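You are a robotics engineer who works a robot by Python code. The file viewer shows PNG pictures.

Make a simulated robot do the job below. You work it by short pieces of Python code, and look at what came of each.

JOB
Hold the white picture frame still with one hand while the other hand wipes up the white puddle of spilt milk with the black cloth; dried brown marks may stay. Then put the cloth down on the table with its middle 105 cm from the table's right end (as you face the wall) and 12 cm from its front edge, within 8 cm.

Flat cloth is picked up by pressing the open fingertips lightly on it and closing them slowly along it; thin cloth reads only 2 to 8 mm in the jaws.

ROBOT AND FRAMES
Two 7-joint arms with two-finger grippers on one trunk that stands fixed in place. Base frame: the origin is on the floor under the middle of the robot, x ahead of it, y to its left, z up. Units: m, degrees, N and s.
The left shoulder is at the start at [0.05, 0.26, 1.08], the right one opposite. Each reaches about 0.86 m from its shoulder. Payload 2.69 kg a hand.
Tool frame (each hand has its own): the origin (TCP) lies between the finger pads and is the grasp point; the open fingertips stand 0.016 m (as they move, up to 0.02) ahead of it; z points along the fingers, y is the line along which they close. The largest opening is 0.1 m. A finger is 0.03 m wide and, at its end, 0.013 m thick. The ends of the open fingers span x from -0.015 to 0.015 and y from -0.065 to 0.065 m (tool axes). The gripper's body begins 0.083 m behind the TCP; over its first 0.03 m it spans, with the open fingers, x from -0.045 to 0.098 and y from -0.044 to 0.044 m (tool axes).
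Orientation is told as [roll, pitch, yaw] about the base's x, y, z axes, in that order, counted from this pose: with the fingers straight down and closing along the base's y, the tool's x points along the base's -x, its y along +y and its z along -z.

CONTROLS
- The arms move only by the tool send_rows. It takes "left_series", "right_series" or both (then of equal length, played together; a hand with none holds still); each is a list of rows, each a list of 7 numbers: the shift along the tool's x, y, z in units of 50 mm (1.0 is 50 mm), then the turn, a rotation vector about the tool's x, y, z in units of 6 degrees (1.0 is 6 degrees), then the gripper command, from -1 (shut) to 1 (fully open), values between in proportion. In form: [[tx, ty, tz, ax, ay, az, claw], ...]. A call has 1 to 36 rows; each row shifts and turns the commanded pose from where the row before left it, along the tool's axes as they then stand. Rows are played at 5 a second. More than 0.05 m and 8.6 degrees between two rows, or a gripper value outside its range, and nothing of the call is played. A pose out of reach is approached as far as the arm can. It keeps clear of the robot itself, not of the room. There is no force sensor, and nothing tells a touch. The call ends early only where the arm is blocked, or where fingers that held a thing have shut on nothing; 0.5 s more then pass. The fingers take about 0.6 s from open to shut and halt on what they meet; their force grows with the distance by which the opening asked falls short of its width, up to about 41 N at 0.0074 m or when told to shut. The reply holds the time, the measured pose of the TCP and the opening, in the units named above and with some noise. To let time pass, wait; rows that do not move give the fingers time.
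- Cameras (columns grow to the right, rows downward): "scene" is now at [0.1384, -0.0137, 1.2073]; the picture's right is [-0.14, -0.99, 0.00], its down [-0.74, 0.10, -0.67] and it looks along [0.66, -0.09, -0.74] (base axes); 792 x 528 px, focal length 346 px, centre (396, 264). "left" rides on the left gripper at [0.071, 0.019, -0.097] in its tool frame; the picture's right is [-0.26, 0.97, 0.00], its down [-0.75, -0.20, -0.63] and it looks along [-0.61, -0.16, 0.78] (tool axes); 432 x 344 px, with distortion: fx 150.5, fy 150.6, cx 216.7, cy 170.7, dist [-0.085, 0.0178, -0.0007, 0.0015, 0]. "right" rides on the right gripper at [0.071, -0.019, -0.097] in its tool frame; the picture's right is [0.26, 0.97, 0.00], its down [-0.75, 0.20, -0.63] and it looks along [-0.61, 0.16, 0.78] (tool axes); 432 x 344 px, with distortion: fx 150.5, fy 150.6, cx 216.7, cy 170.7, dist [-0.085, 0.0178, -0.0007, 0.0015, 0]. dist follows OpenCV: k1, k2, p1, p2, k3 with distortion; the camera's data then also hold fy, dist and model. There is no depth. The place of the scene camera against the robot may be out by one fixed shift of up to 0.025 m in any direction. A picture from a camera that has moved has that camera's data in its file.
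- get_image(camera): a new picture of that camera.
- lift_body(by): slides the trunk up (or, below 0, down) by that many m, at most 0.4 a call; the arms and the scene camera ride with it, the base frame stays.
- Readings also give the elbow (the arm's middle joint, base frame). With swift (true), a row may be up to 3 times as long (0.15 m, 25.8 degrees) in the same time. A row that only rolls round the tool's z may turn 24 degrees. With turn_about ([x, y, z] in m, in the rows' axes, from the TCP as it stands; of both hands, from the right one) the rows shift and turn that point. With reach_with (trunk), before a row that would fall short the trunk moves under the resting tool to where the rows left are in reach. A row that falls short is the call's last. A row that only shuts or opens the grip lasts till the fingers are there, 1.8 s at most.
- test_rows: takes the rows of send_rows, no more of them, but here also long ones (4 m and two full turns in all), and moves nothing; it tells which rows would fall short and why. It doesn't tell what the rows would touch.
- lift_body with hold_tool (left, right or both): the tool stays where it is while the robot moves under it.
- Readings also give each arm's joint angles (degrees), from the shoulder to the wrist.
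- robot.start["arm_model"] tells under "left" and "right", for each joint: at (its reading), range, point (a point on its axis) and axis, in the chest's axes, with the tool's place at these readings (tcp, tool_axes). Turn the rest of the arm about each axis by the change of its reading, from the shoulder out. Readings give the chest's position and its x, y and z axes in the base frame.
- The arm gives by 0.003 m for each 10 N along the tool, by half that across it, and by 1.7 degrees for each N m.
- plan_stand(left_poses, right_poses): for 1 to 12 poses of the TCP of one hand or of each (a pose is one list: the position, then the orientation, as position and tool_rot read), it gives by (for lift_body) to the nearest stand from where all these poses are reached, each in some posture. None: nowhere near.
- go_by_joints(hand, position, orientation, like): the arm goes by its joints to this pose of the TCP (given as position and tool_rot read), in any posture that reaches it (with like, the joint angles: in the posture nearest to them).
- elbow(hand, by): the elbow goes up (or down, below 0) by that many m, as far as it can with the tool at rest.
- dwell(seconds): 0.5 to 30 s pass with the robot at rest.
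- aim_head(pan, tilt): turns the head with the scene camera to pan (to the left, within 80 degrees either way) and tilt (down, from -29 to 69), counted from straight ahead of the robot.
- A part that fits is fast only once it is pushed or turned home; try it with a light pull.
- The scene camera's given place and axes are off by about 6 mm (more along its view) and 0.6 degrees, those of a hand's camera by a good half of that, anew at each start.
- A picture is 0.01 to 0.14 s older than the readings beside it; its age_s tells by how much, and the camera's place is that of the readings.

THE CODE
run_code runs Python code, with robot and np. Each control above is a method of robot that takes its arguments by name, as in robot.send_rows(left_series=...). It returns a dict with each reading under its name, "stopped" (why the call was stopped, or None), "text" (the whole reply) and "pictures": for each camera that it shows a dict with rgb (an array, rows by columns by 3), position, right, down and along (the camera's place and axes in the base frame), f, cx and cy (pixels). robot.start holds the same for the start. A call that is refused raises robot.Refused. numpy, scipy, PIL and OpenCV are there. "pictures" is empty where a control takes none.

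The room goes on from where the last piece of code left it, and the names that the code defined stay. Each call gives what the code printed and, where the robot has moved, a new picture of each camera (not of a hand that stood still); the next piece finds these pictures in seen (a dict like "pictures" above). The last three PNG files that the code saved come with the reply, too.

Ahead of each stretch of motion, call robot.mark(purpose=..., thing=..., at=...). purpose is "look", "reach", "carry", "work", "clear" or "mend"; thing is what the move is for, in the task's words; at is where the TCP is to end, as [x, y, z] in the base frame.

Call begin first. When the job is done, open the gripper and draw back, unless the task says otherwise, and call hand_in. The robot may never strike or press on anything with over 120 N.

Request:
begin()

```text
The code runs in /workdir/runs/start0.
time_s: 0.0
left_position: [0.5131, 0.0222, 1.0269]
left_tool_rot: [0.1, 0.1, 0.0]
left_grip_width: 0.0999
left_joint angles: [93.1, 7.3, -66.5, 74.1, 86.3, -113.8, 66.7]
left_elbow: [0.3816, 0.2837, 1.1027]
right_position: [0.3835, -0.4092, 1.0658]
right_tool_rot: [0.1, -0.1, -0.1]
right_grip_width: 0.0999
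right_joint angles: [-10.3, 118.1, 26.9, 108.4, -59.0, 94.4, -151.1]
right_elbow: [0.0923, -0.5461, 1.2378]
trunk travel left (down, up): [-0.138, 0.185]
chest position: [-0.0001, -0.0004, 1.0794]
chest axes: [[1.0, -0.0002, 0.0], [0.0002, 1.0, 0.0], [0.0, 0.0, 1.0]]
head pan, tilt: [-7.9, 48.1]
at 0 s; pictures: scene, right, left
```

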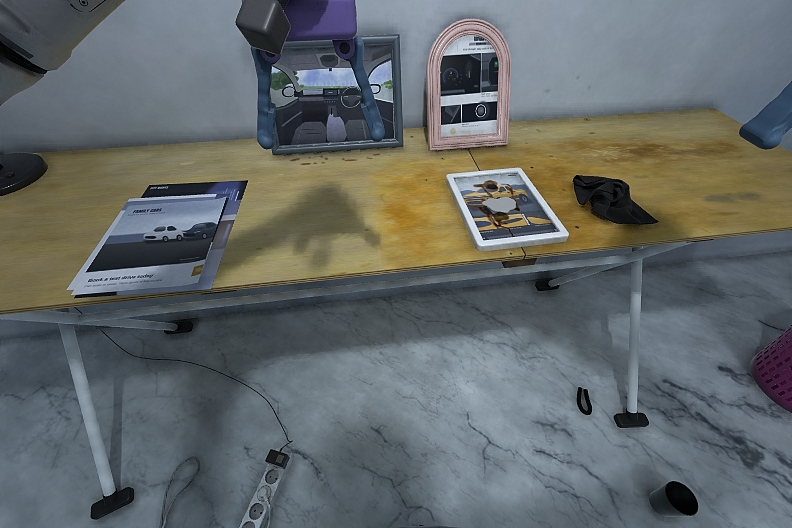

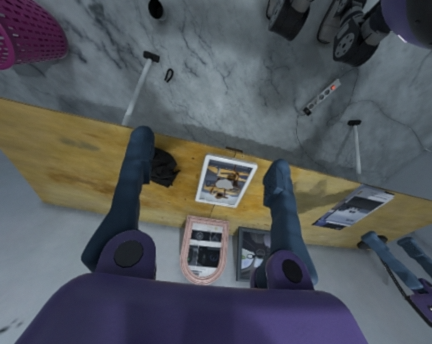

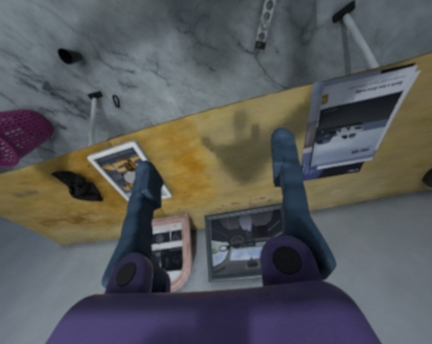

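```python
from PIL import Image
import cv2, json
s=robot.start
print(s.keys())
for k,v in s.items():
    if k not in('pictures',):
        print(k, v)
P=s['pictures']
for c,p in P.items():
    print(c,{k:v for k,v in p.items() if k!='rgb'})
im=Image.fromarray(P['scene']['rgb'])
im.crop((420,140,690,280)).resize((1620,840),Image.LANCZOS).save('a.png')
im.resize((1584,1056),Image.LANCZOS).save('b.png')
```

```text
dict_keys(['stopped', 'text', 'time_s', 'left_position', 'left_tool_rot', 'left_grip_width', 'left_joint angles', 'left_elbow', 'right_position', 'right_tool_rot', 'right_grip_width', 'right_joint angles', 'right_elbow', 'trunk travel left (down, up)', 'chest position', 'chest axes', 'head pan, tilt', 'pictures', 'arm_model'])
stopped None
text time_s: 0.0
left_position: [0.5131, 0.0222, 1.0269]
left_tool_rot: [0.1, 0.1, 0.0]
left_grip_width: 0.0999
left_joint angles: [93.1, 7.3, -66.5, 74.1, 86.3, -113.8, 66.7]
left_elbow: [0.3816, 0.2837, 1.1027]
right_position: [0.3835, -0.4092, 1.0658]
right_tool_rot: [0.1, -0.1, -0.1]
right_grip_width: 0.0999
right_joint angles: [-10.3, 118.1, 26.9, 108.4, -59.0, 94.4, -151.1]
right_elbow: [0.0923, -0.5461, 1.2378]
trunk travel left (down, up): [-0.138, 0.185]
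chest position: [-0.0001, -0.0004, 1.0794]
chest axes: [[1.0, -0.0002, 0.0], [0.0002, 1.0, 0.0], [0.0, 0.0, 1.0]]
head pan, tilt: [-7.9, 48.1]
time_s 0.0
left_position [0.5131, 0.0222, 1.0269]
left_tool_rot [0.1, 0.1, 0.0]
left_grip_width 0.0999
left_joint angles [93.1, 7.3, -66.5, 74.1, 86.3, -113.8, 66.7]
left_elbow [0.3816, 0.2837, 1.1027]
right_position [0.3835, -0.4092, 1.0658]
right_tool_rot [0.1, -0.1, -0.1]
right_grip_width 0.0999
right_joint angles [-10.3, 118.1, 26.9, 108.4, -59.0, 94.4, -151.1]
right_elbow [0.0923, -0.5461, 1.2378]
trunk travel left (down, up) [-0.138, 0.185]
chest position [-0.0001, -0.0004, 1.0794]
chest axes [[1.0, -0.0002, 0.0], [0.0002, 1.0, 0.0], [0.0, 0.0, 1.0]]
head pan, tilt [-7.9, 48.1]
arm_model {'left': {'at': [93.06, 7.3, -66.53, 74.14, 86.29, -113.77, 66.69], 'range': [[-66.0, 170.0], [-23.0, 147.0], [-147.0, 147.0], [2.0, 144.0], [-164.0, 164.0], [-115.0, 115.0], [-172.0, 172.0]], 'point': [[0.05, 0.1914, 0.0], [0.05, 0.26, 0.0], [0.1481, 0.2726, 0.0052], [0.3788, 0.2837, 0.0256], [0.4344, 0.2051, 0.0656], [0.5132, 0.0222, 0.1533], [0.5132, 0.0222, 0.0983]], 'axis': [[0.0, -1.0, 0.0], [-0.0534, 0.0, 0.9986], [-0.9905, -0.1271, -0.053], [0.0995, -0.395, -0.9133], [-0.3622, 0.8405, -0.403], [-0.9184, -0.3957, 0.0001], [0.0002, 0.0, 1.0]], 'slides': [False, False, False, False, False, False, False], 'tcp': [0.5132, 0.0222, -0.0517], 'tool_axes': [[-1.0, 0.0, 0.0002], [0.0, 1.0, 0.0], [-0.0002, 0.0, -1.0]]}, 'right': {'at': [-10.26, 118.07, 26.95, 108.4, -59.03, 94.38, -151.07], 'range': [[-66.0, 170.0], [-23.0, 147.0], [-147.0, 147.0], [2.0, 144.0], [-164.0, 164.0], [-115.0, 115.0], [-172.0, 172.0]], 'point': [[0.05, -0.1914, 0.0], [0.05, -0.26, 0.0], [0.0583, -0.3474, 0.0458], [0.0966, -0.5469, 0.1575], [0.1936, -0.5131, 0.1756],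 [0.3837, -0.4085, 0.1923], [0.3837, -0.4085, 0.1373]], 'axis': [[0.0, -1.0, 0.0], [-0.984, 0.0, 0.1781], [0.0838, -0.8824, 0.463], [-0.3058, 0.4194, 0.8547], [0.8735, 0.4808, 0.0766], [-0.4822, 0.876, -0.0003], [0.0003, -0.0002, -1.0]], 'slides': [False, False, False, False, False, False, False], 'tcp': [0.3838, -0.4085, -0.0127], 'tool_axes': [[-1.0, 0.0017, -0.0003], [0.0017, 1.0, -0.0002], [0.0003, -0.0002, -1.0]]}}
scene {'position': array([ 0.1384, -0.0137,  1.2073]), 'right': array([-0.1375, -0.9905,  0.    ]), 'down': array([-0.737 ,  0.1023, -0.6681]), 'along': array([ 0.6617, -0.0919, -0.7441]), 'f': 345.7, 'cx': 396.0, 'cy': 264.0, 'age_s': 0.037}
right {'position': array([ 0.3121, -0.4272,  1.164 ]), 'right': array([-0.2578,  0.9662, -0.0019]), 'down': array([0.7502, 0.2013, 0.6297]), 'along': array([ 0.6088,  0.161 , -0.7769]), 'f': 150.5, 'cx': 216.7, 'cy': 170.7, 'fy': 150.6, 'dist': array([-0.085 ,  0.0178, -0.0007,  0.0015,  0.    ]), 'model': 'radial', 'age_s': 0.051}
left {'position': array([0.4418, 0.0408, 1.125 ]), 'right': array([2.579e-01, 9.661e-01, 5.000e-04]), 'down': array([ 0.7504, -0.2006,  0.6299]), 'along': array([ 0.6086, -0.1621, -0.7767]), 'f': 150.5, 'cx': 216.7, 'cy': 170.7, 'fy': 150.6, 'dist': array([-0.085 ,  0.0178, -0.0007,  0.0015,  0.    ]), 'model': 'radial', 'age_s': 0.028}
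at 0 s; pictures: a.png, b.png
```

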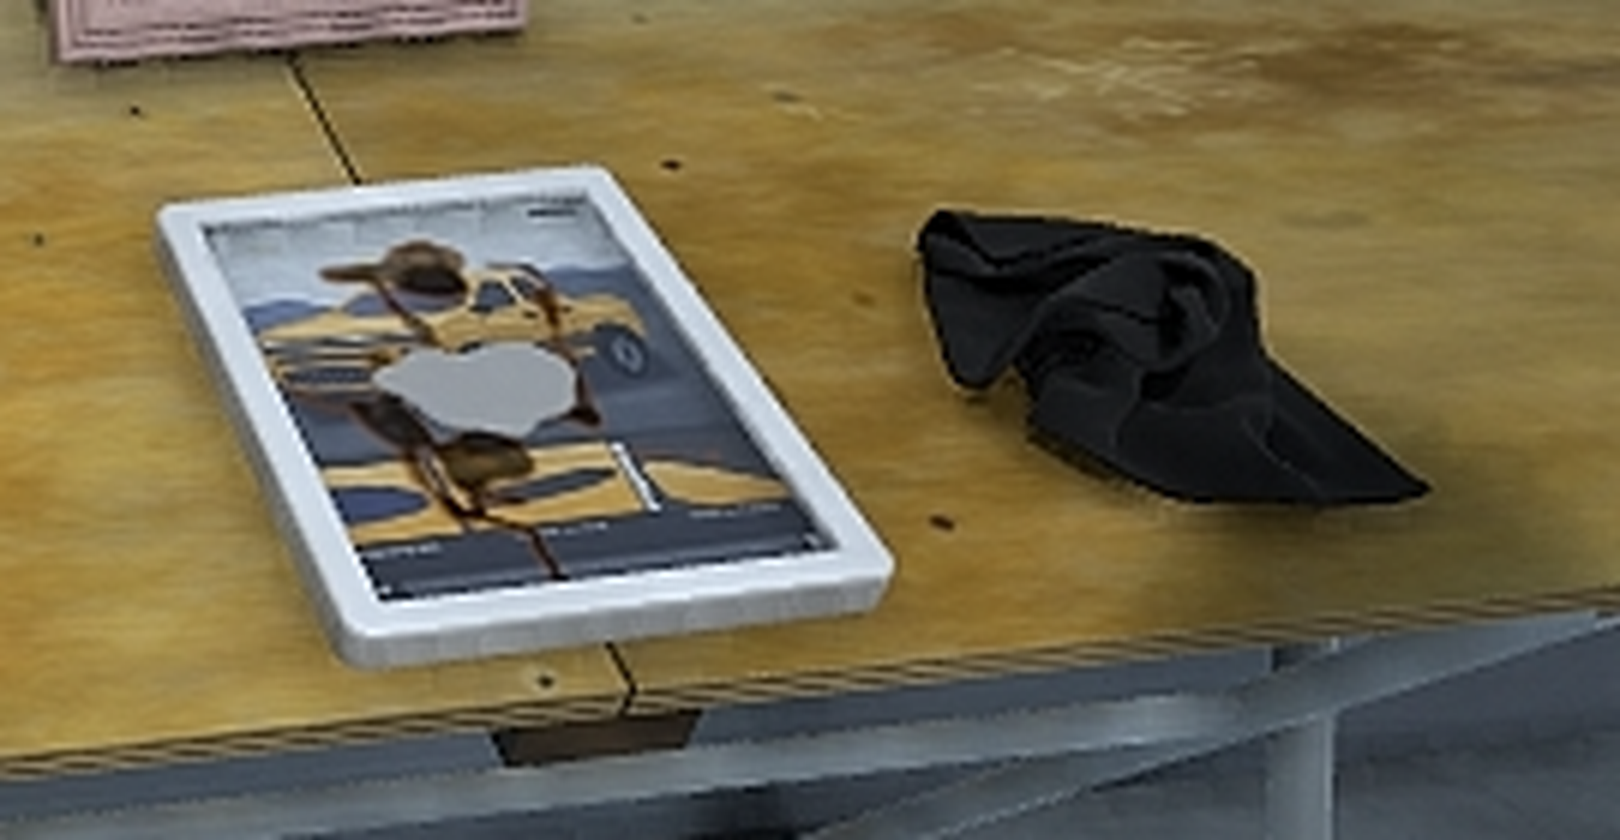

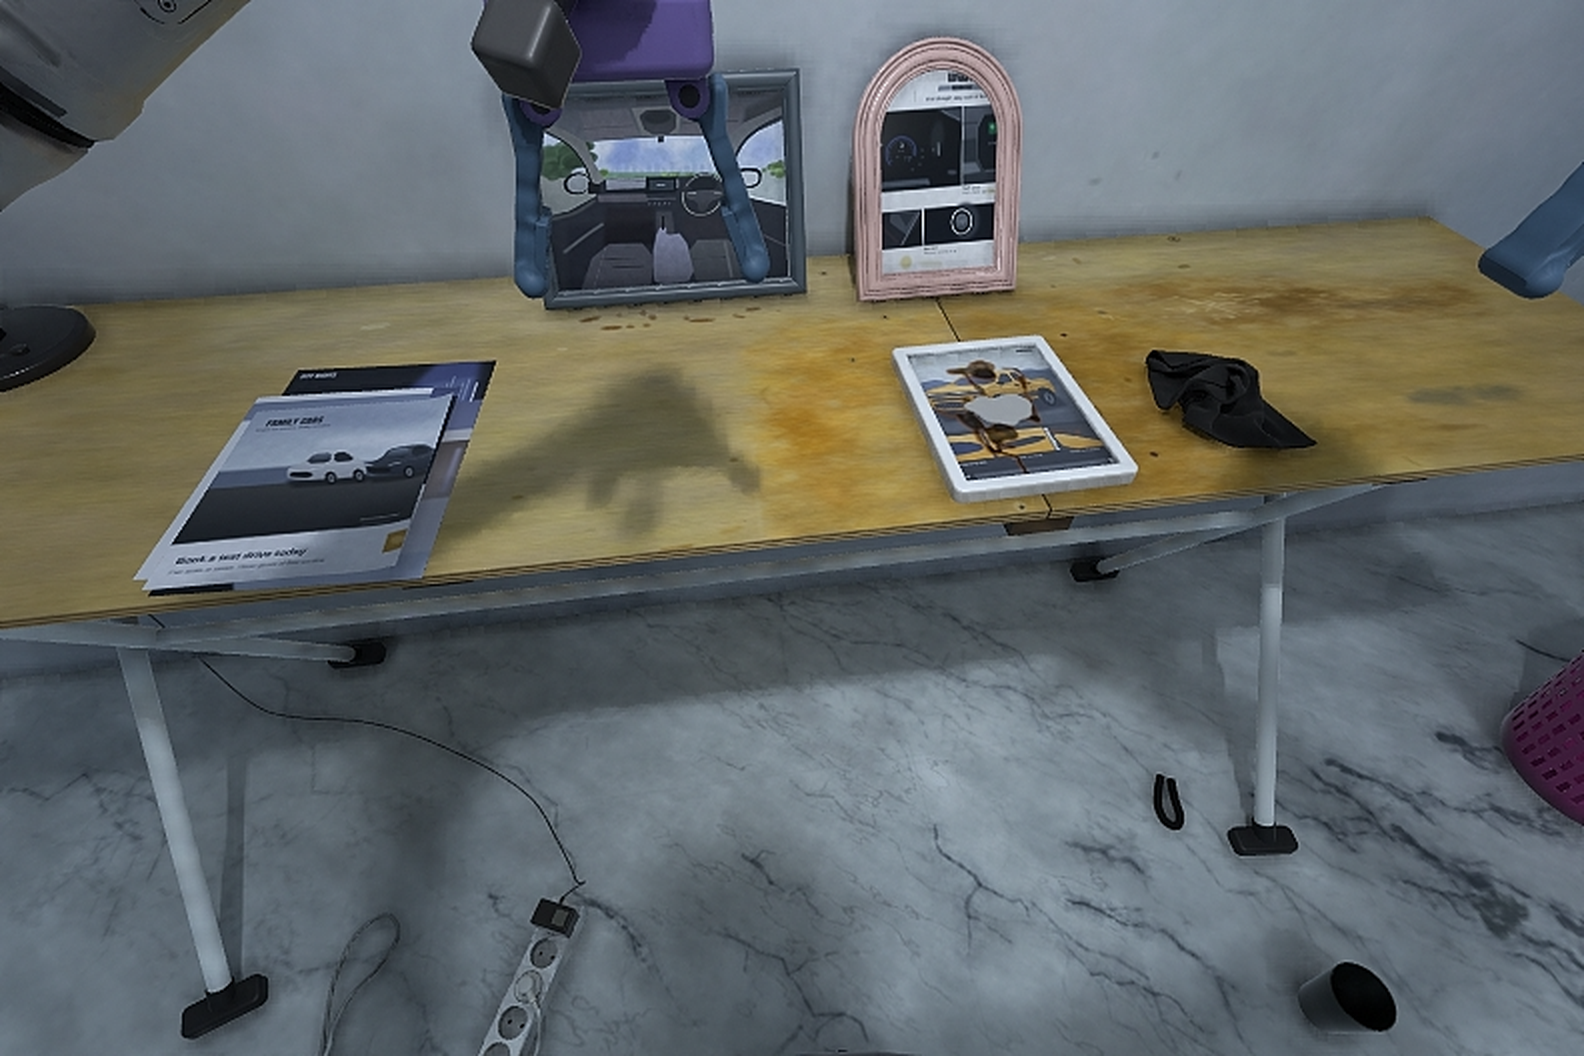

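```python
from scipy.spatial.transform import Rotation as Rot
def grab(cam,n=4):
    ps=[robot.get_image(camera=cam)['pictures'][cam] for i in range(n)]
    p=dict(ps[-1]); p['rgb']=np.mean([q['rgb'].astype(float) for q in ps],0).round().astype(np.uint8)
    for k in('position','right','down','along'): p[k]=np.mean([q[k] for q in ps],0)
    return p
def Kmat(p): return np.array([[p['f'],0,p['cx']],[0,p.get('fy',p['f']),p['cy']],[0,0,1.]])
def ray(p,u,v):
    if 'dist' in p:
        xy=cv2.undistortPointsIter(np.array([[[u,v]]],float),Kmat(p),np.array(p['dist'],float),None,None,(cv2.TERM_CRITERIA_COUNT|cv2.TERM_CRITERIA_EPS,100,1e-9))[0,0]
    else: xy=[(u-p['cx'])/p['f'],(v-p['cy'])/p['f']]
    d=xy[0]*np.array(p['right'])+xy[1]*np.array(p['down'])+np.array(p['along'])
    return np.array(p['position'],float),d/np.linalg.norm(d)
def onz(p,u,v,z):
    o,d=ray(p,u,v); return o+d*(z-o[2])/d[2]
def proj(p,X):
    X=np.atleast_2d(np.array(X,float))-p['position']
    c=np.stack([X@p['right'],X@p['down'],X@p['along']],1)
    uv,_=cv2.projectPoints(c,np.zeros(3),np.zeros(3),Kmat(p),np.array(p.get('dist',np.zeros(5)),float))
    return uv[:,0]
def tri(obs):
    A=np.zeros((3,3));b=np.zeros(3);rs=[]
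    for p,u,v in obs:
        o,d=ray(p,u,v);M=np.eye(3)-np.outer(d,d);A+=M;b+=M@o;rs.append((o,M))
    X=np.linalg.solve(A,b)
    return X,[round(float(np.linalg.norm(M@(X-o))),4) for o,M in rs]
from PIL import ImageDraw
def crop(p,box,sc,name,gamma=1.0,pts=None,step=10):
    a=p['rgb'].astype(float)/255
    a=(a**gamma*255).astype(np.uint8)
    im=Image.fromarray(a).crop(box); im=im.resize((im.width*sc,im.height*sc),Image.BICUBIC)
    d=ImageDraw.Draw(im)
    for u in range((box[0]//step+1)*step,box[2],step):
        x=(u-box[0]+.5)*sc; d.line([x,0,x,8],fill=(255,0,0)); d.text((x-8,10),str(u),fill=(255,0,0))
    for v in range((box[1]//step+1)*step,box[3],step):
        y=(v-box[1]+.5)*sc; d.line([0,y,8,y],fill=(255,0,0)); d.text((10,y-5),str(v),fill=(255,0,0))
    if pts is not None:
        for u,v in pts:
            x=(u-box[0]+.5)*sc;y=(v-box[1]+.5)*sc; d.ellipse([x-3,y-3,x+3,y+3],outline=(0,255,0))
    im.save(name)
np.set_printoptions(precision=4,suppress=True)
S0=grab('scene');R0=grab('right');L0=grab('left')
crop(R0,(130,130,280,250),10,'a.png')
crop(L0,(40,120,200,250),10,'b.png')
crop(S0,(430,140,590,280),10,'c.png')
print(robot.get_image(camera='scene')['text'])
```

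```text
taken
at 0 s; pictures: a.png, b.png, c.png
```

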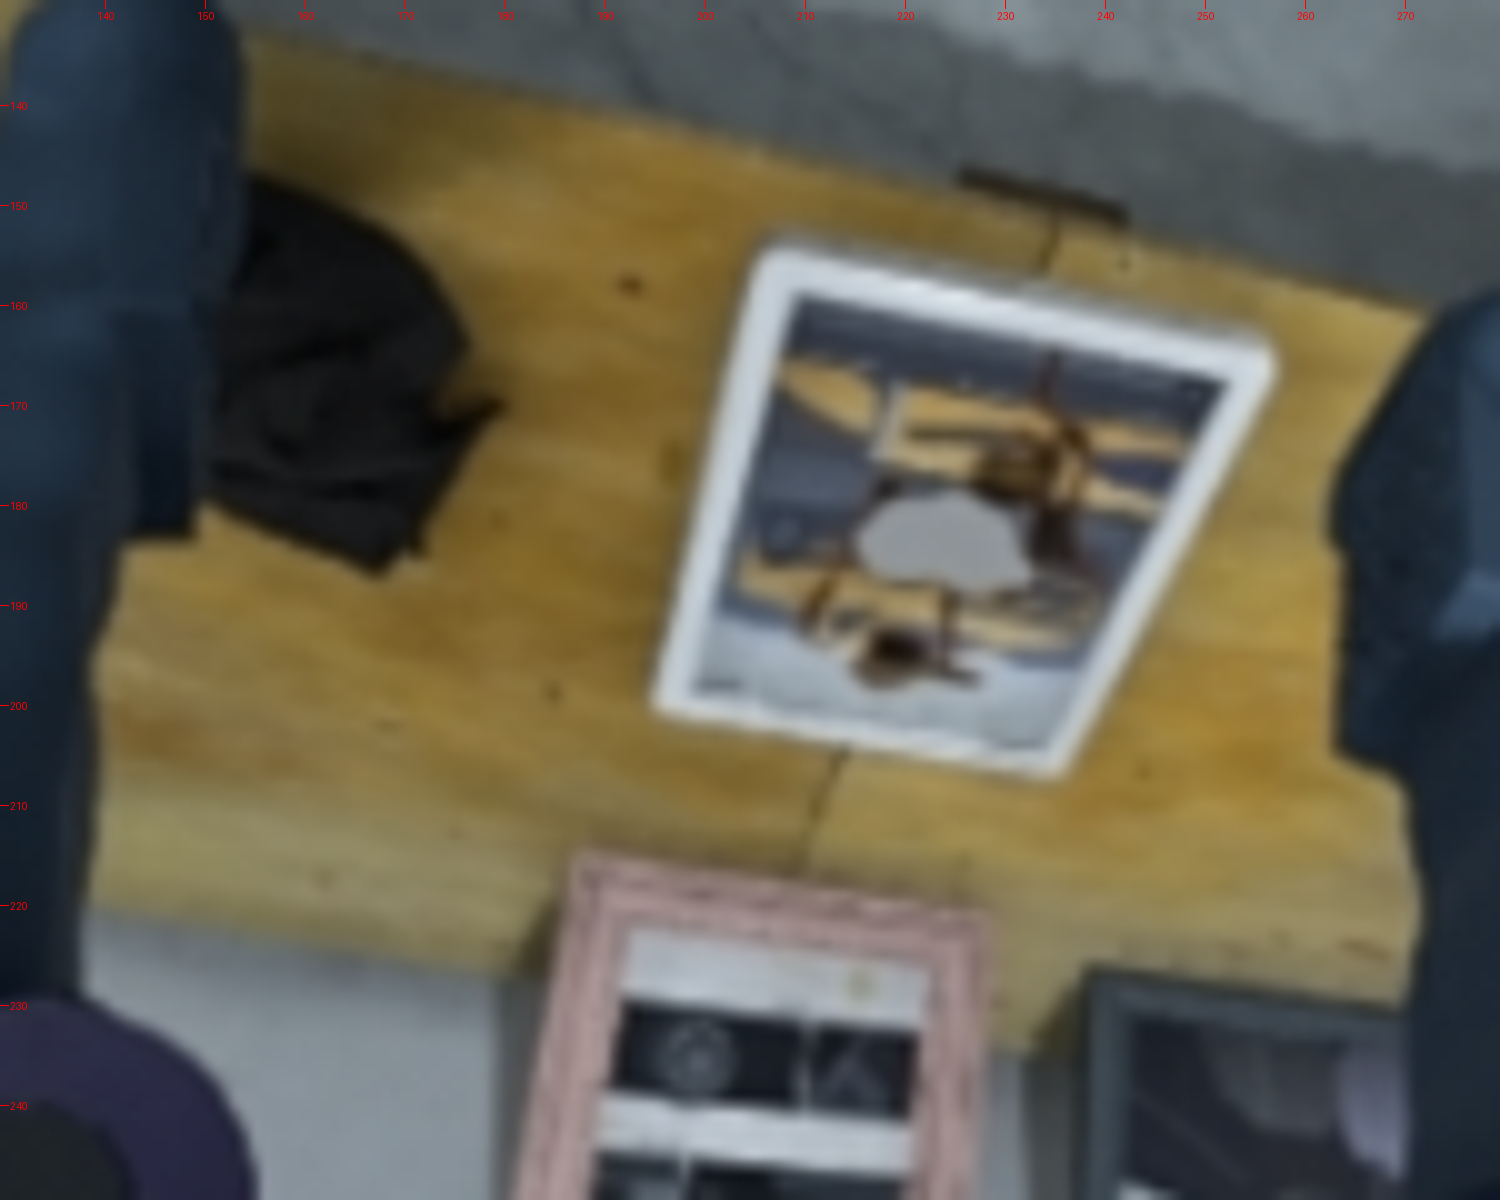

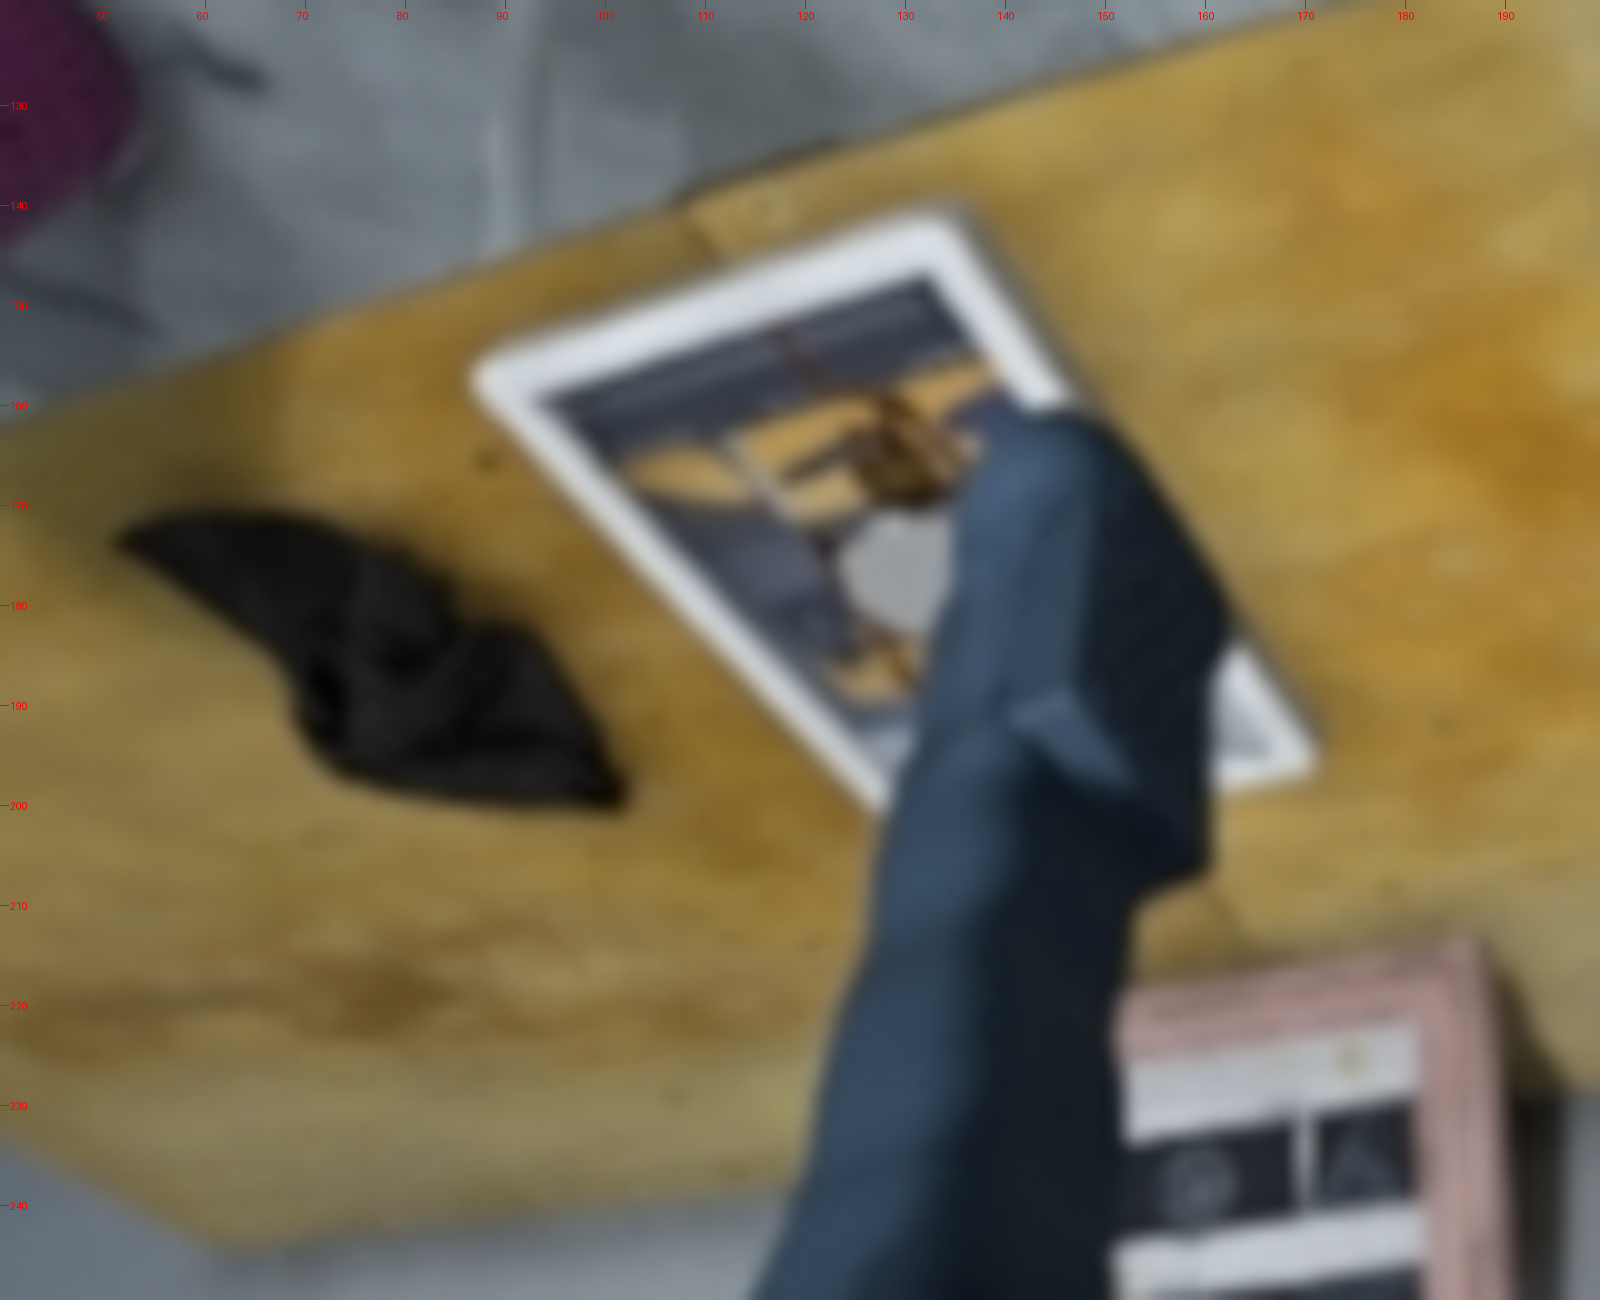

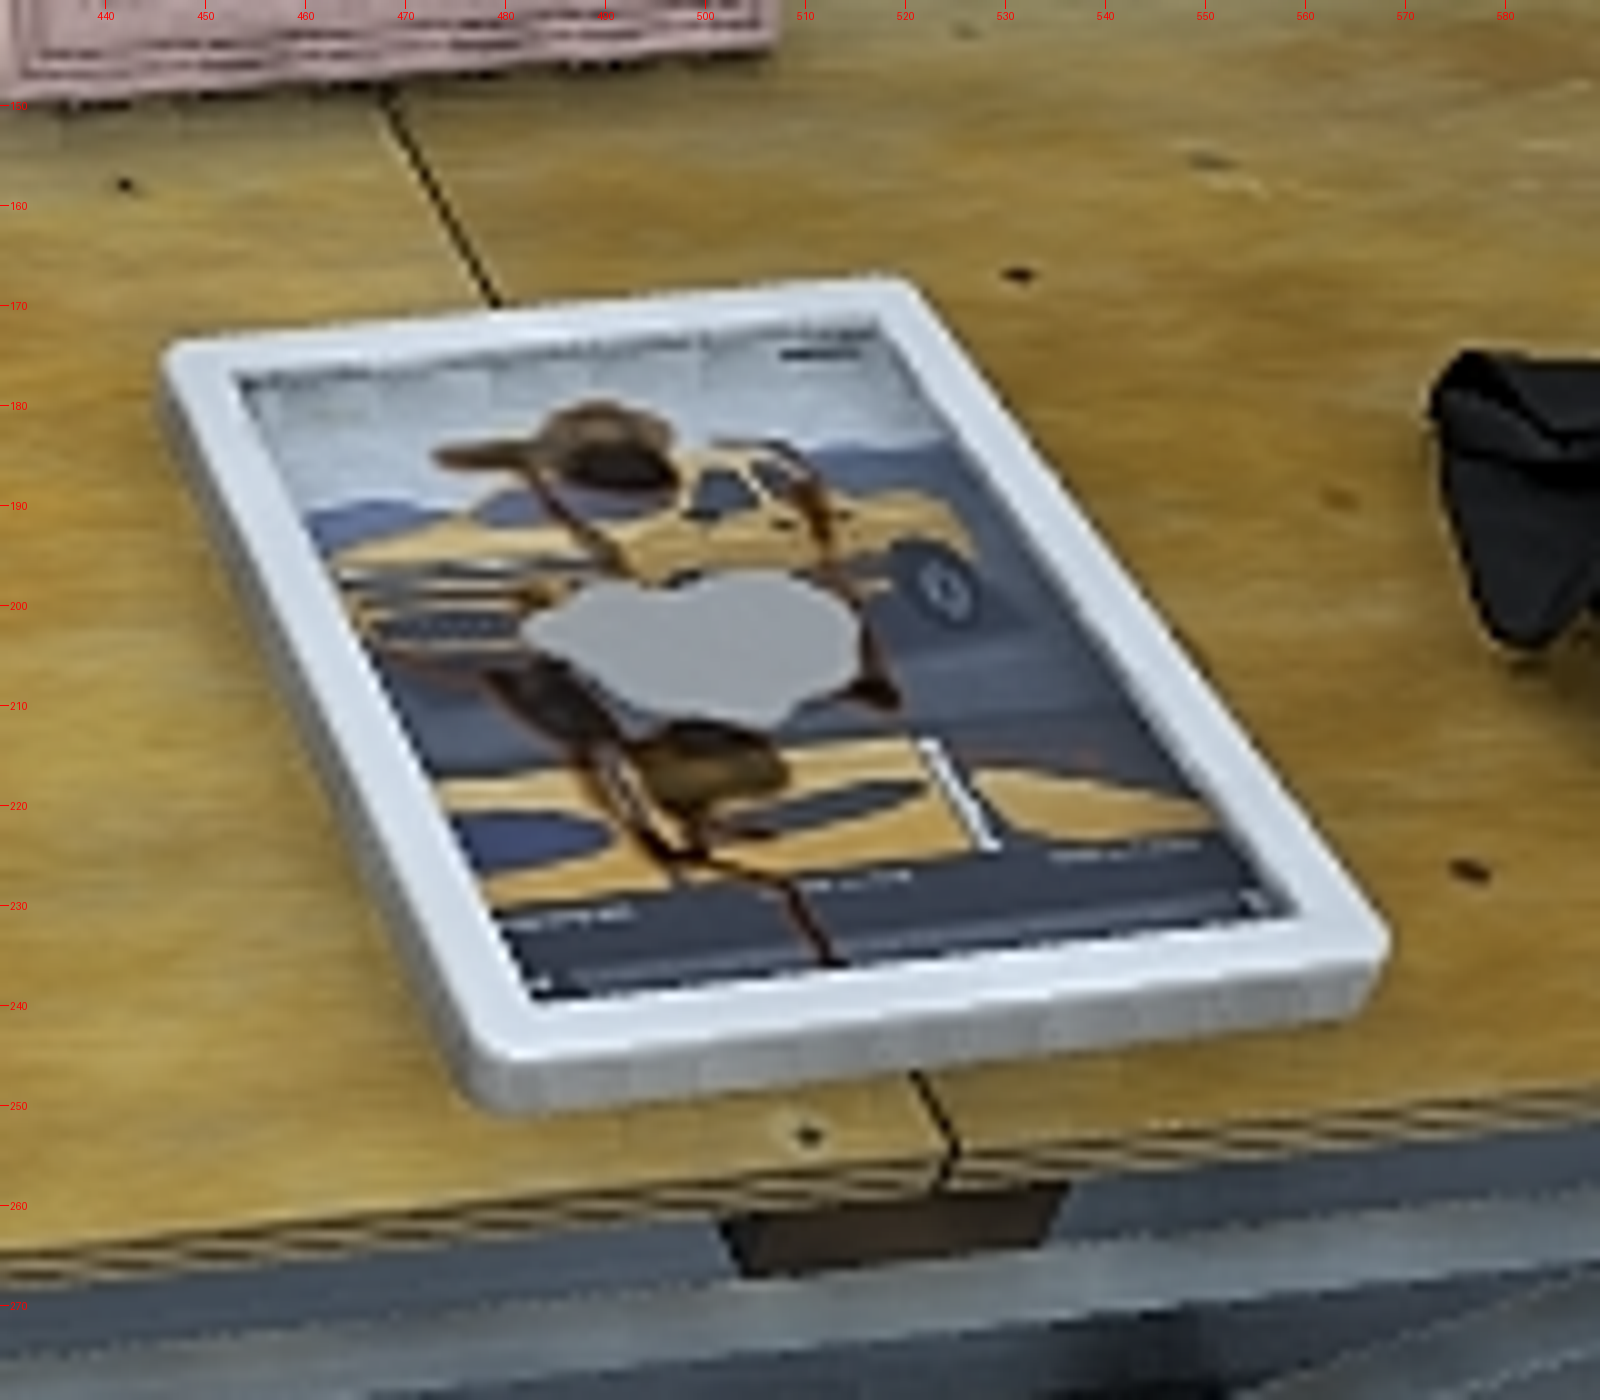

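```python
def cp(box,sc): return lambda x,y:(box[0]+x/sc-.5,box[1]+y/sc-.5)
r=cp((130,130),10);l=cp((40,120),10);c=cp((430,140),10)
F={'speck1':(r(629,285),l(487,461),c(1469,871)),
'speck2':(r(1125,263),l(767,208),c(809,1134)),
'speck3':(r(553,692),None,c(1018,274)),
'speck4':(r(1144,772),l(1441,727),None),
'speck5':(r(962,861),l(1390,888),c(125,184)),
'seamfront':(r(1058,225),l(688,207),c(957,1150)),
'in_NR':(r(793,290),l(533,402),c(1303,915)),
'in_NL':(r(1233,380),l(927,270),c(533,1006)),
'in_FL':(r(1043,753),l(1275,756),c(230,373)),
'in_FR':(r(688,697),None,c(876,314)),
'out_NR':(r(762,243),l(465,368),c(1405,950)),
'out_NL':(r(1285,350),l(940,208),c(485,1063)),
'out_FL':(r(1060,780),l(1322,770),c(160,345)),
'out_FR':(r(650,712),None,c(905,275)),
'pinkdot':(r(861,984),l(1351,1060),(452.8,131)),
}
for k,(a,b,d) in F.items():
    o=[(p,*q) for p,q in zip((R0,L0,S0),(a,b,d)) if q is not None]
    print(k,'all',*tri(o), 'hands',*(tri(o[:2]) if b is not None else ''))
```

```text
speck1 all [ 0.5993 -0.4352  0.7537] [0.0031, 0.0039, 0.0062] hands [ 0.6003 -0.4335  0.758 ] [0.0008, 0.0008]
speck2 all [ 0.5492 -0.2812  0.7528] [0.0036, 0.0036, 0.0064] hands [ 0.5507 -0.28    0.7571] [0.0006, 0.0006]
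speck3 all [ 0.8126 -0.4326  0.7505] [0.003, 0.003] hands
speck4 all [ 0.7955 -0.1764  0.7569] [0.0, 0.0] hands [ 0.7955 -0.1764  0.7569] [0.0, 0.0]
speck5 all [ 0.8793 -0.2328  0.7535] [0.0028, 0.0031, 0.0053] hands [ 0.8779 -0.2339  0.7575] [0.0003, 0.0003]
seamfront all [ 0.5427 -0.3066  0.751 ] [0.0034, 0.0035, 0.0061] hands [ 0.5444 -0.3049  0.7546] [0.0008, 0.0008]
in_NR all [ 0.5783 -0.3847  0.7676] [0.0032, 0.0043, 0.0065] hands [ 0.5798 -0.3828  0.7715] [0.0012, 0.0012]
in_NL all [ 0.5743 -0.2349  0.7679] [0.0035, 0.0037, 0.0064] hands [ 0.5754 -0.2344  0.7725] [0.0004, 0.0004]
in_FL all [ 0.779  -0.2303  0.7674] [0.0019, 0.0043, 0.0058] hands [ 0.7788 -0.2304  0.7715] [0.0013, 0.0013]
in_FR all [ 0.7791 -0.3796  0.767 ] [0.0041, 0.0041] hands
out_NR all [ 0.5634 -0.3975  0.7684] [0.0027, 0.0027, 0.0048] hands [ 0.5646 -0.3959  0.7711] [0.0005, 0.0005]
out_NL all [ 0.5601 -0.2219  0.7665] [0.0026, 0.0027, 0.0047] hands [ 0.5609 -0.2216  0.7701] [0.0003, 0.0003]
out_FL all [ 0.7919 -0.2178  0.7676] [0.0032, 0.0031, 0.0059] hands [ 0.7915 -0.2181  0.7718] [0.0001, 0.0001]
out_FR all [ 0.794  -0.3926  0.7662] [0.0037, 0.0037] hands
pinkdot all [ 0.9327 -0.2676  0.7934] [0.0015, 0.0036, 0.005] hands [ 0.9319 -0.2681  0.7967] [0.0009, 0.0009]
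at 0 s; pictures: none, as the robot has not moved
```

```python
crop(R0,(0,80,140,230),8,'a.png')
crop(S0,(560,160,680,240),13,'b.png',gamma=0.5)
crop(S0,(660,80,792,250),7,'c.png')
```

```text
at 0 s; pictures: a.png, b.png, c.png
```

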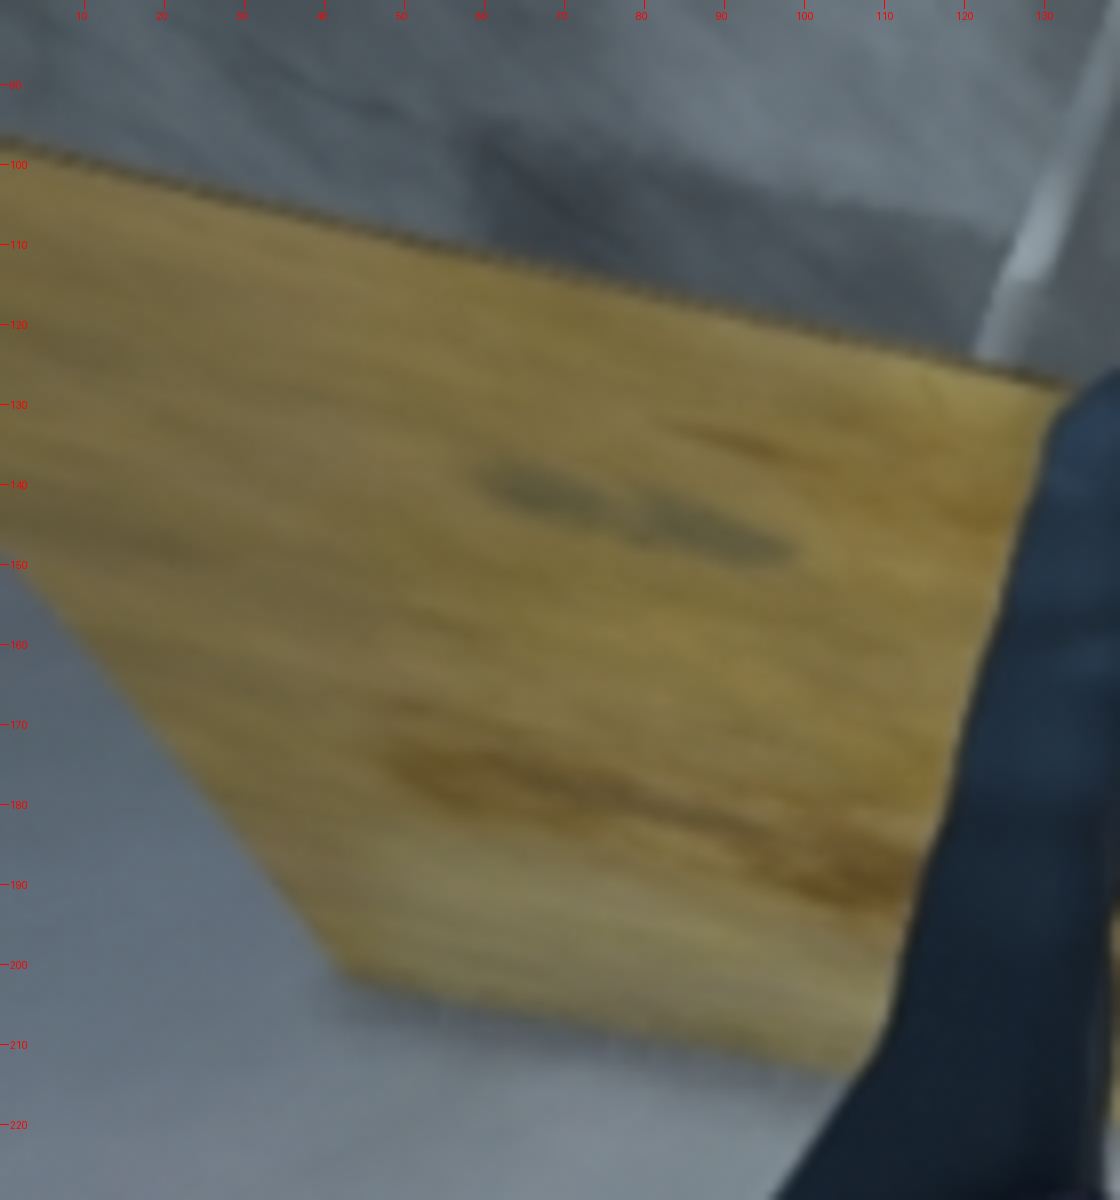

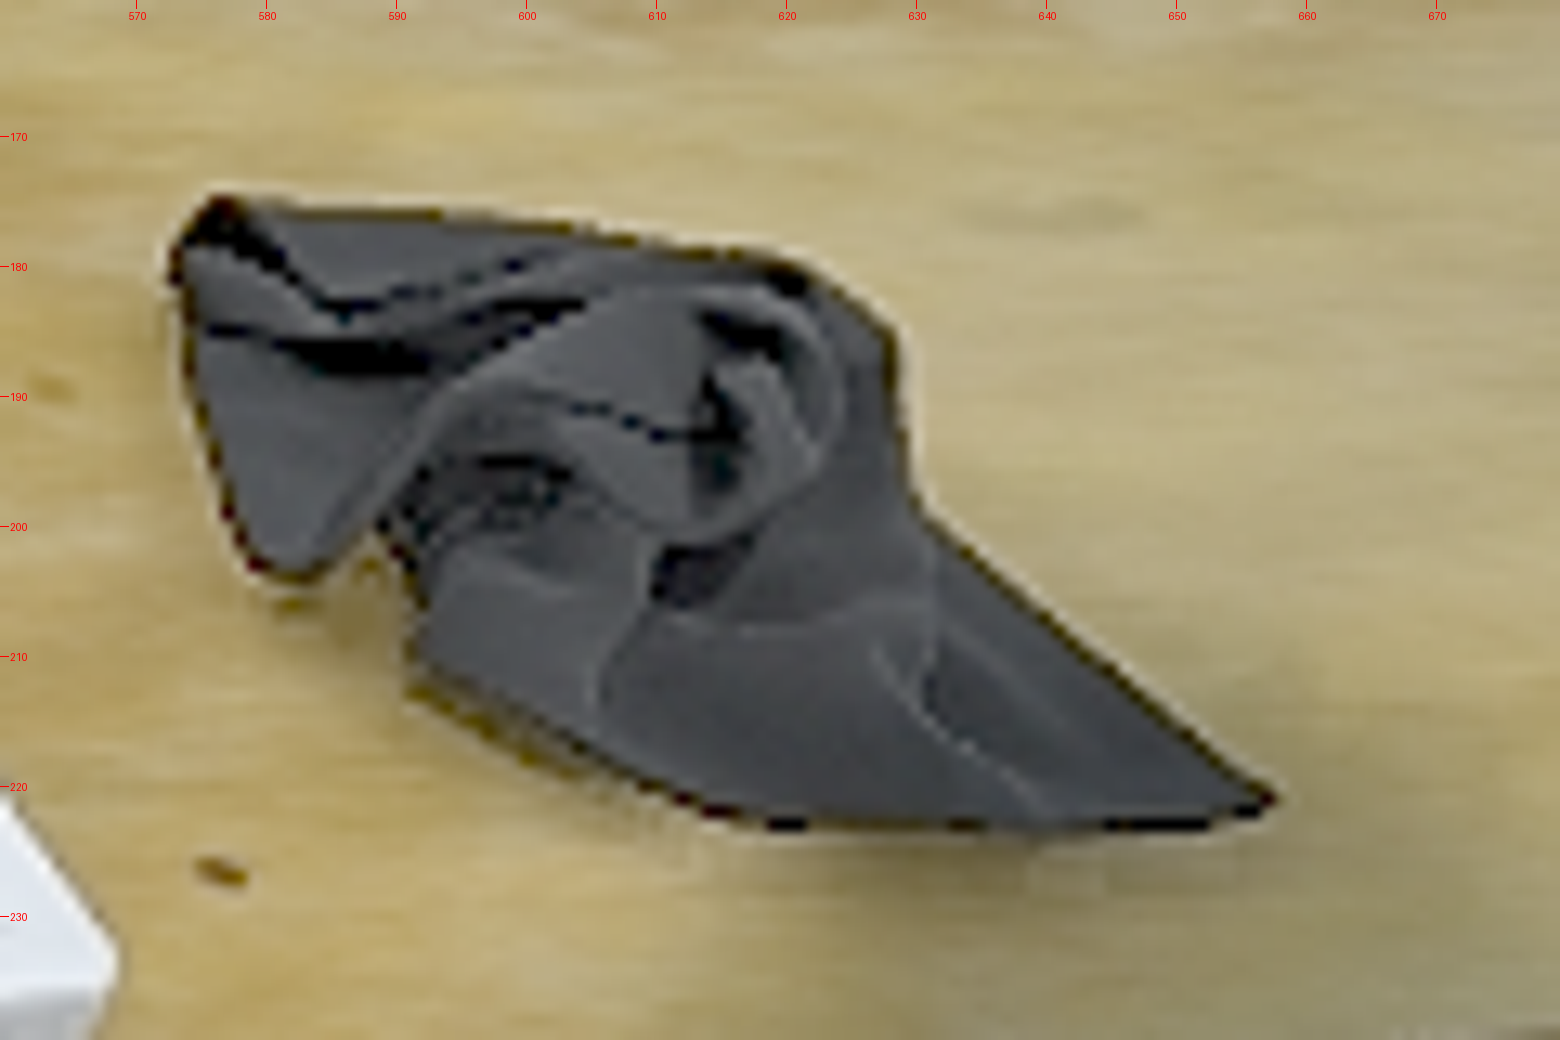

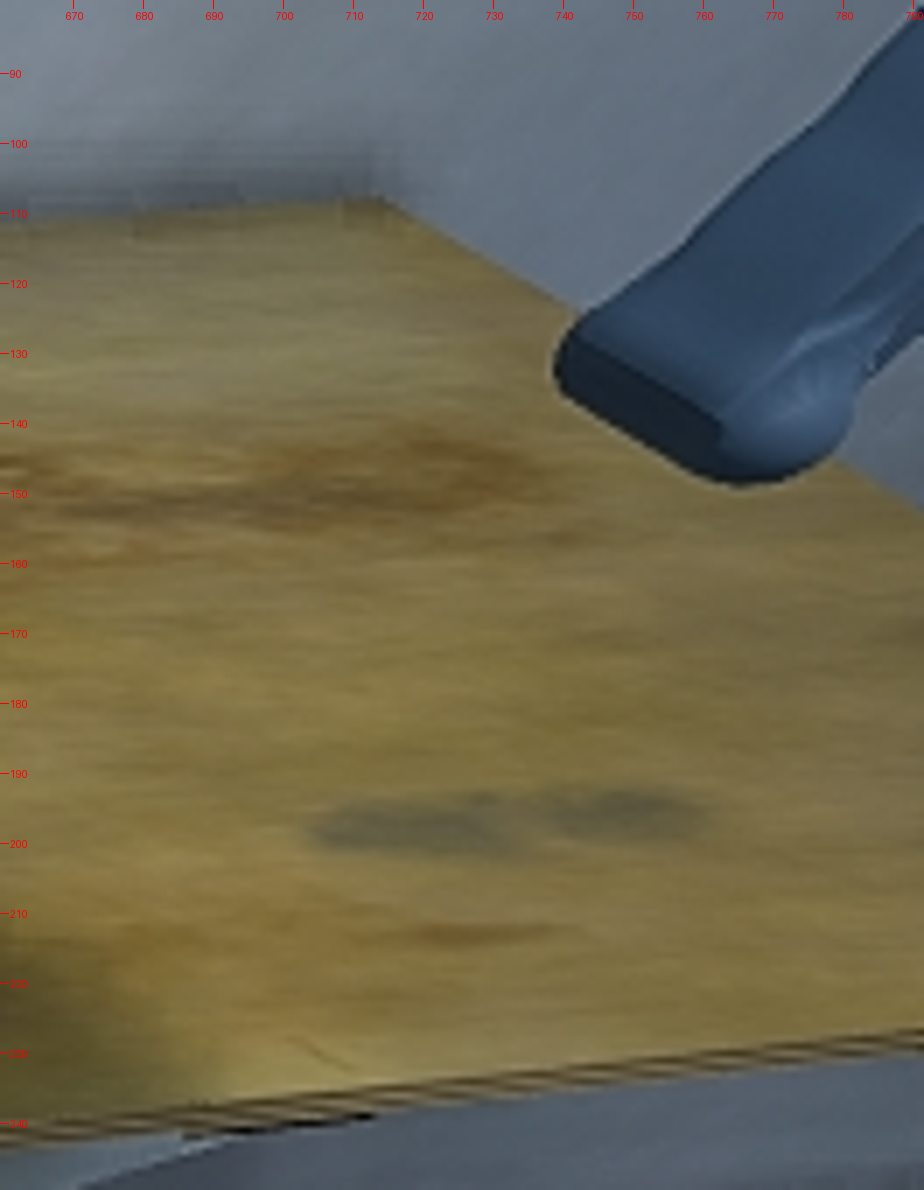

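```python
from scipy.optimize import least_squares
r2=cp((0,80),8);c2=cp((660,80),7);c3=cp((560,160),13)
F['corner']=(r2(345,978),l(225,1255),c2(382,197))
F['mark']=(r2(745,443),None,c2(462,934))
F['clothtip']=(None,l(110,541),c3(1280,797))
def adj(p,x):
    q=dict(p);R=Rot.from_rotvec(x[3:6]).as_matrix()
    q['position']=np.array(p['position'])+x[:3]
    for k in('right','down','along'):q[k]=R@np.array(p[k])
    return q
names=list(F)
tabl=['speck1','speck2','speck3','speck4','speck5','seamfront','corner','mark']
def res(x):
    cams=[adj(p,x[6*i:6*i+6]) for i,p in enumerate((R0,L0,S0))]
    zt=x[18];zf=x[19];out=[]
    for j,k in enumerate(names):
        X=x[20+3*j:23+3*j]
        for p,q in zip(cams,F[k]):
            if q is not None: out+=list((proj(p,X)[0]-q)/(0.3 if k.startswith('speck') else 0.6))
        if k in tabl: out.append((X[2]-zt)/0.0003)
        if k[:3] in('in_','out'): out.append((X[2]-zf)/0.0007)
    for i,(a,b) in enumerate(((.003,.35),(.003,.35),(.015,.6))):
        out+=list(x[6*i:6*i+3]/a)+list(x[6*i+3:6*i+6]/np.radians(b))
    return np.array(out)
x0=np.r_[np.zeros(18),.756,.771,np.concatenate([tri([(p,*q) for p,q in zip((R0,L0,S0),F[k]) if q is not None])[0] for k in names])]
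so=least_squares(res,x0,x_scale=0.01);x=so.x
cov=np.linalg.inv(so.jac.T@so.jac)
print(so.cost,x[:18].reshape(3,6),x[18:20],np.sqrt(np.diag(cov))[18:20])
for j,k in enumerate(names):print(k,x[20+3*j:23+3*j])
xS=x[12:18].copy()
Ra,La,Sa=[adj(p,x[6*i:6*i+6]) for i,p in enumerate((R0,L0,S0))]
zt=x[18]
print('right end',[onz(Ra,*r2(*q),zt) for q in((0,552),(200,790),(345,978))],[onz(Sa,*c2(*q),zt) for q in((382,197),(575,312),(920,507))])
print('front',[onz(Sa,*q,zt) for q in(c2(920,1030),c2(0,1127),c(0,1250),(250,286.5),(20,310))])
def top(p,z,name,xr=(0.5,0.9),yr=(-0.7,-0.1),res=0.0005,gamma=1,step=.05):
    xs=np.arange(xr[1],xr[0],-res);ys=np.arange(yr[1],yr[0],-res)
    X,Y=np.meshgrid(xs,ys,indexing='ij')
    uv=proj(p,np.stack([X.ravel(),Y.ravel(),np.full(X.size,z)],1)).reshape(*X.shape,2).astype(np.float32)
    a=cv2.remap(p['rgb'],uv[...,0],uv[...,1],cv2.INTER_CUBIC)
    im=Image.fromarray(((a/255.)**gamma*255).astype(np.uint8));d=ImageDraw.Draw(im)
    for xx in np.arange(np.ceil(xr[0]/step)*step,xr[1],step):
        for yy in np.arange(np.ceil(yr[0]/step)*step,yr[1],step):
            u=(yr[1]-yy)/res;v=(xr[1]-xx)/res
            d.line([u-4,v,u+4,v],fill=(255,0,0));d.line([u,v-4,u,v+4],fill=(255,0,0))
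            d.text((u-12,2),'%.2f'%yy,fill=(255,0,0));d.text((2,v-5),'%.2f'%xx,fill=(255,0,0))
    if name: im.save(name)
    return a
top(Sa,0.769,'a.png',gamma=.7);top(Ra,0.769,'b.png',gamma=.7);top(La,0.769,'c.png',gamma=.7)
```

```text
7.745924304362139 [[-0.0003 -0.0003 -0.0001 -0.0052  0.0007  0.0024]
 [-0.0002  0.0002  0.0004  0.0054  0.0018  0.0001]
 [ 0.0123  0.0017 -0.0066 -0.005  -0.0051 -0.0064]] [0.7525 0.7674] [0.0046 0.0045]
speck1 [ 0.6018 -0.4351  0.7525]
speck2 [ 0.5512 -0.2809  0.7525]
speck3 [ 0.8146 -0.433   0.7525]
speck4 [ 0.7975 -0.176   0.7525]
speck5 [ 0.8817 -0.2334  0.7525]
seamfront [ 0.544  -0.3057  0.7525]
in_NR [ 0.5801 -0.3842  0.7673]
in_NL [ 0.5761 -0.2346  0.7674]
in_FL [ 0.78   -0.2307  0.7673]
in_FR [ 0.782  -0.3805  0.7674]
out_NR [ 0.5662 -0.3974  0.7675]
out_NL [ 0.5618 -0.2213  0.7674]
out_FL [ 0.7927 -0.2181  0.7673]
out_FR [ 0.7962 -0.3933  0.7674]
pinkdot [ 0.934  -0.2683  0.7929]
corner [ 1.0475 -1.1089  0.7525]
mark [ 0.598  -0.7563  0.7525]
clothtip [ 0.5896 -0.5967  0.758 ]
right end [array([ 0.7407, -1.107 ,  0.7525]), array([ 0.8861, -1.1064,  0.7525]), array([ 1.0449, -1.1078,  0.7525])] [array([ 1.0466, -1.1082,  0.7525]), array([ 0.9408, -1.105 ,  0.7525]), array([ 0.7901, -1.1068,  0.7525])]
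front [array([ 0.5427, -0.8516,  0.7525]), array([ 0.5429, -0.5703,  0.7525]), array([ 0.5439, -0.1303,  0.7525]), array([0.5373, 0.1733, 0.7525]), array([0.5395, 0.52  , 0.7525])]
at 0 s; pictures: a.png, b.png, c.png
```

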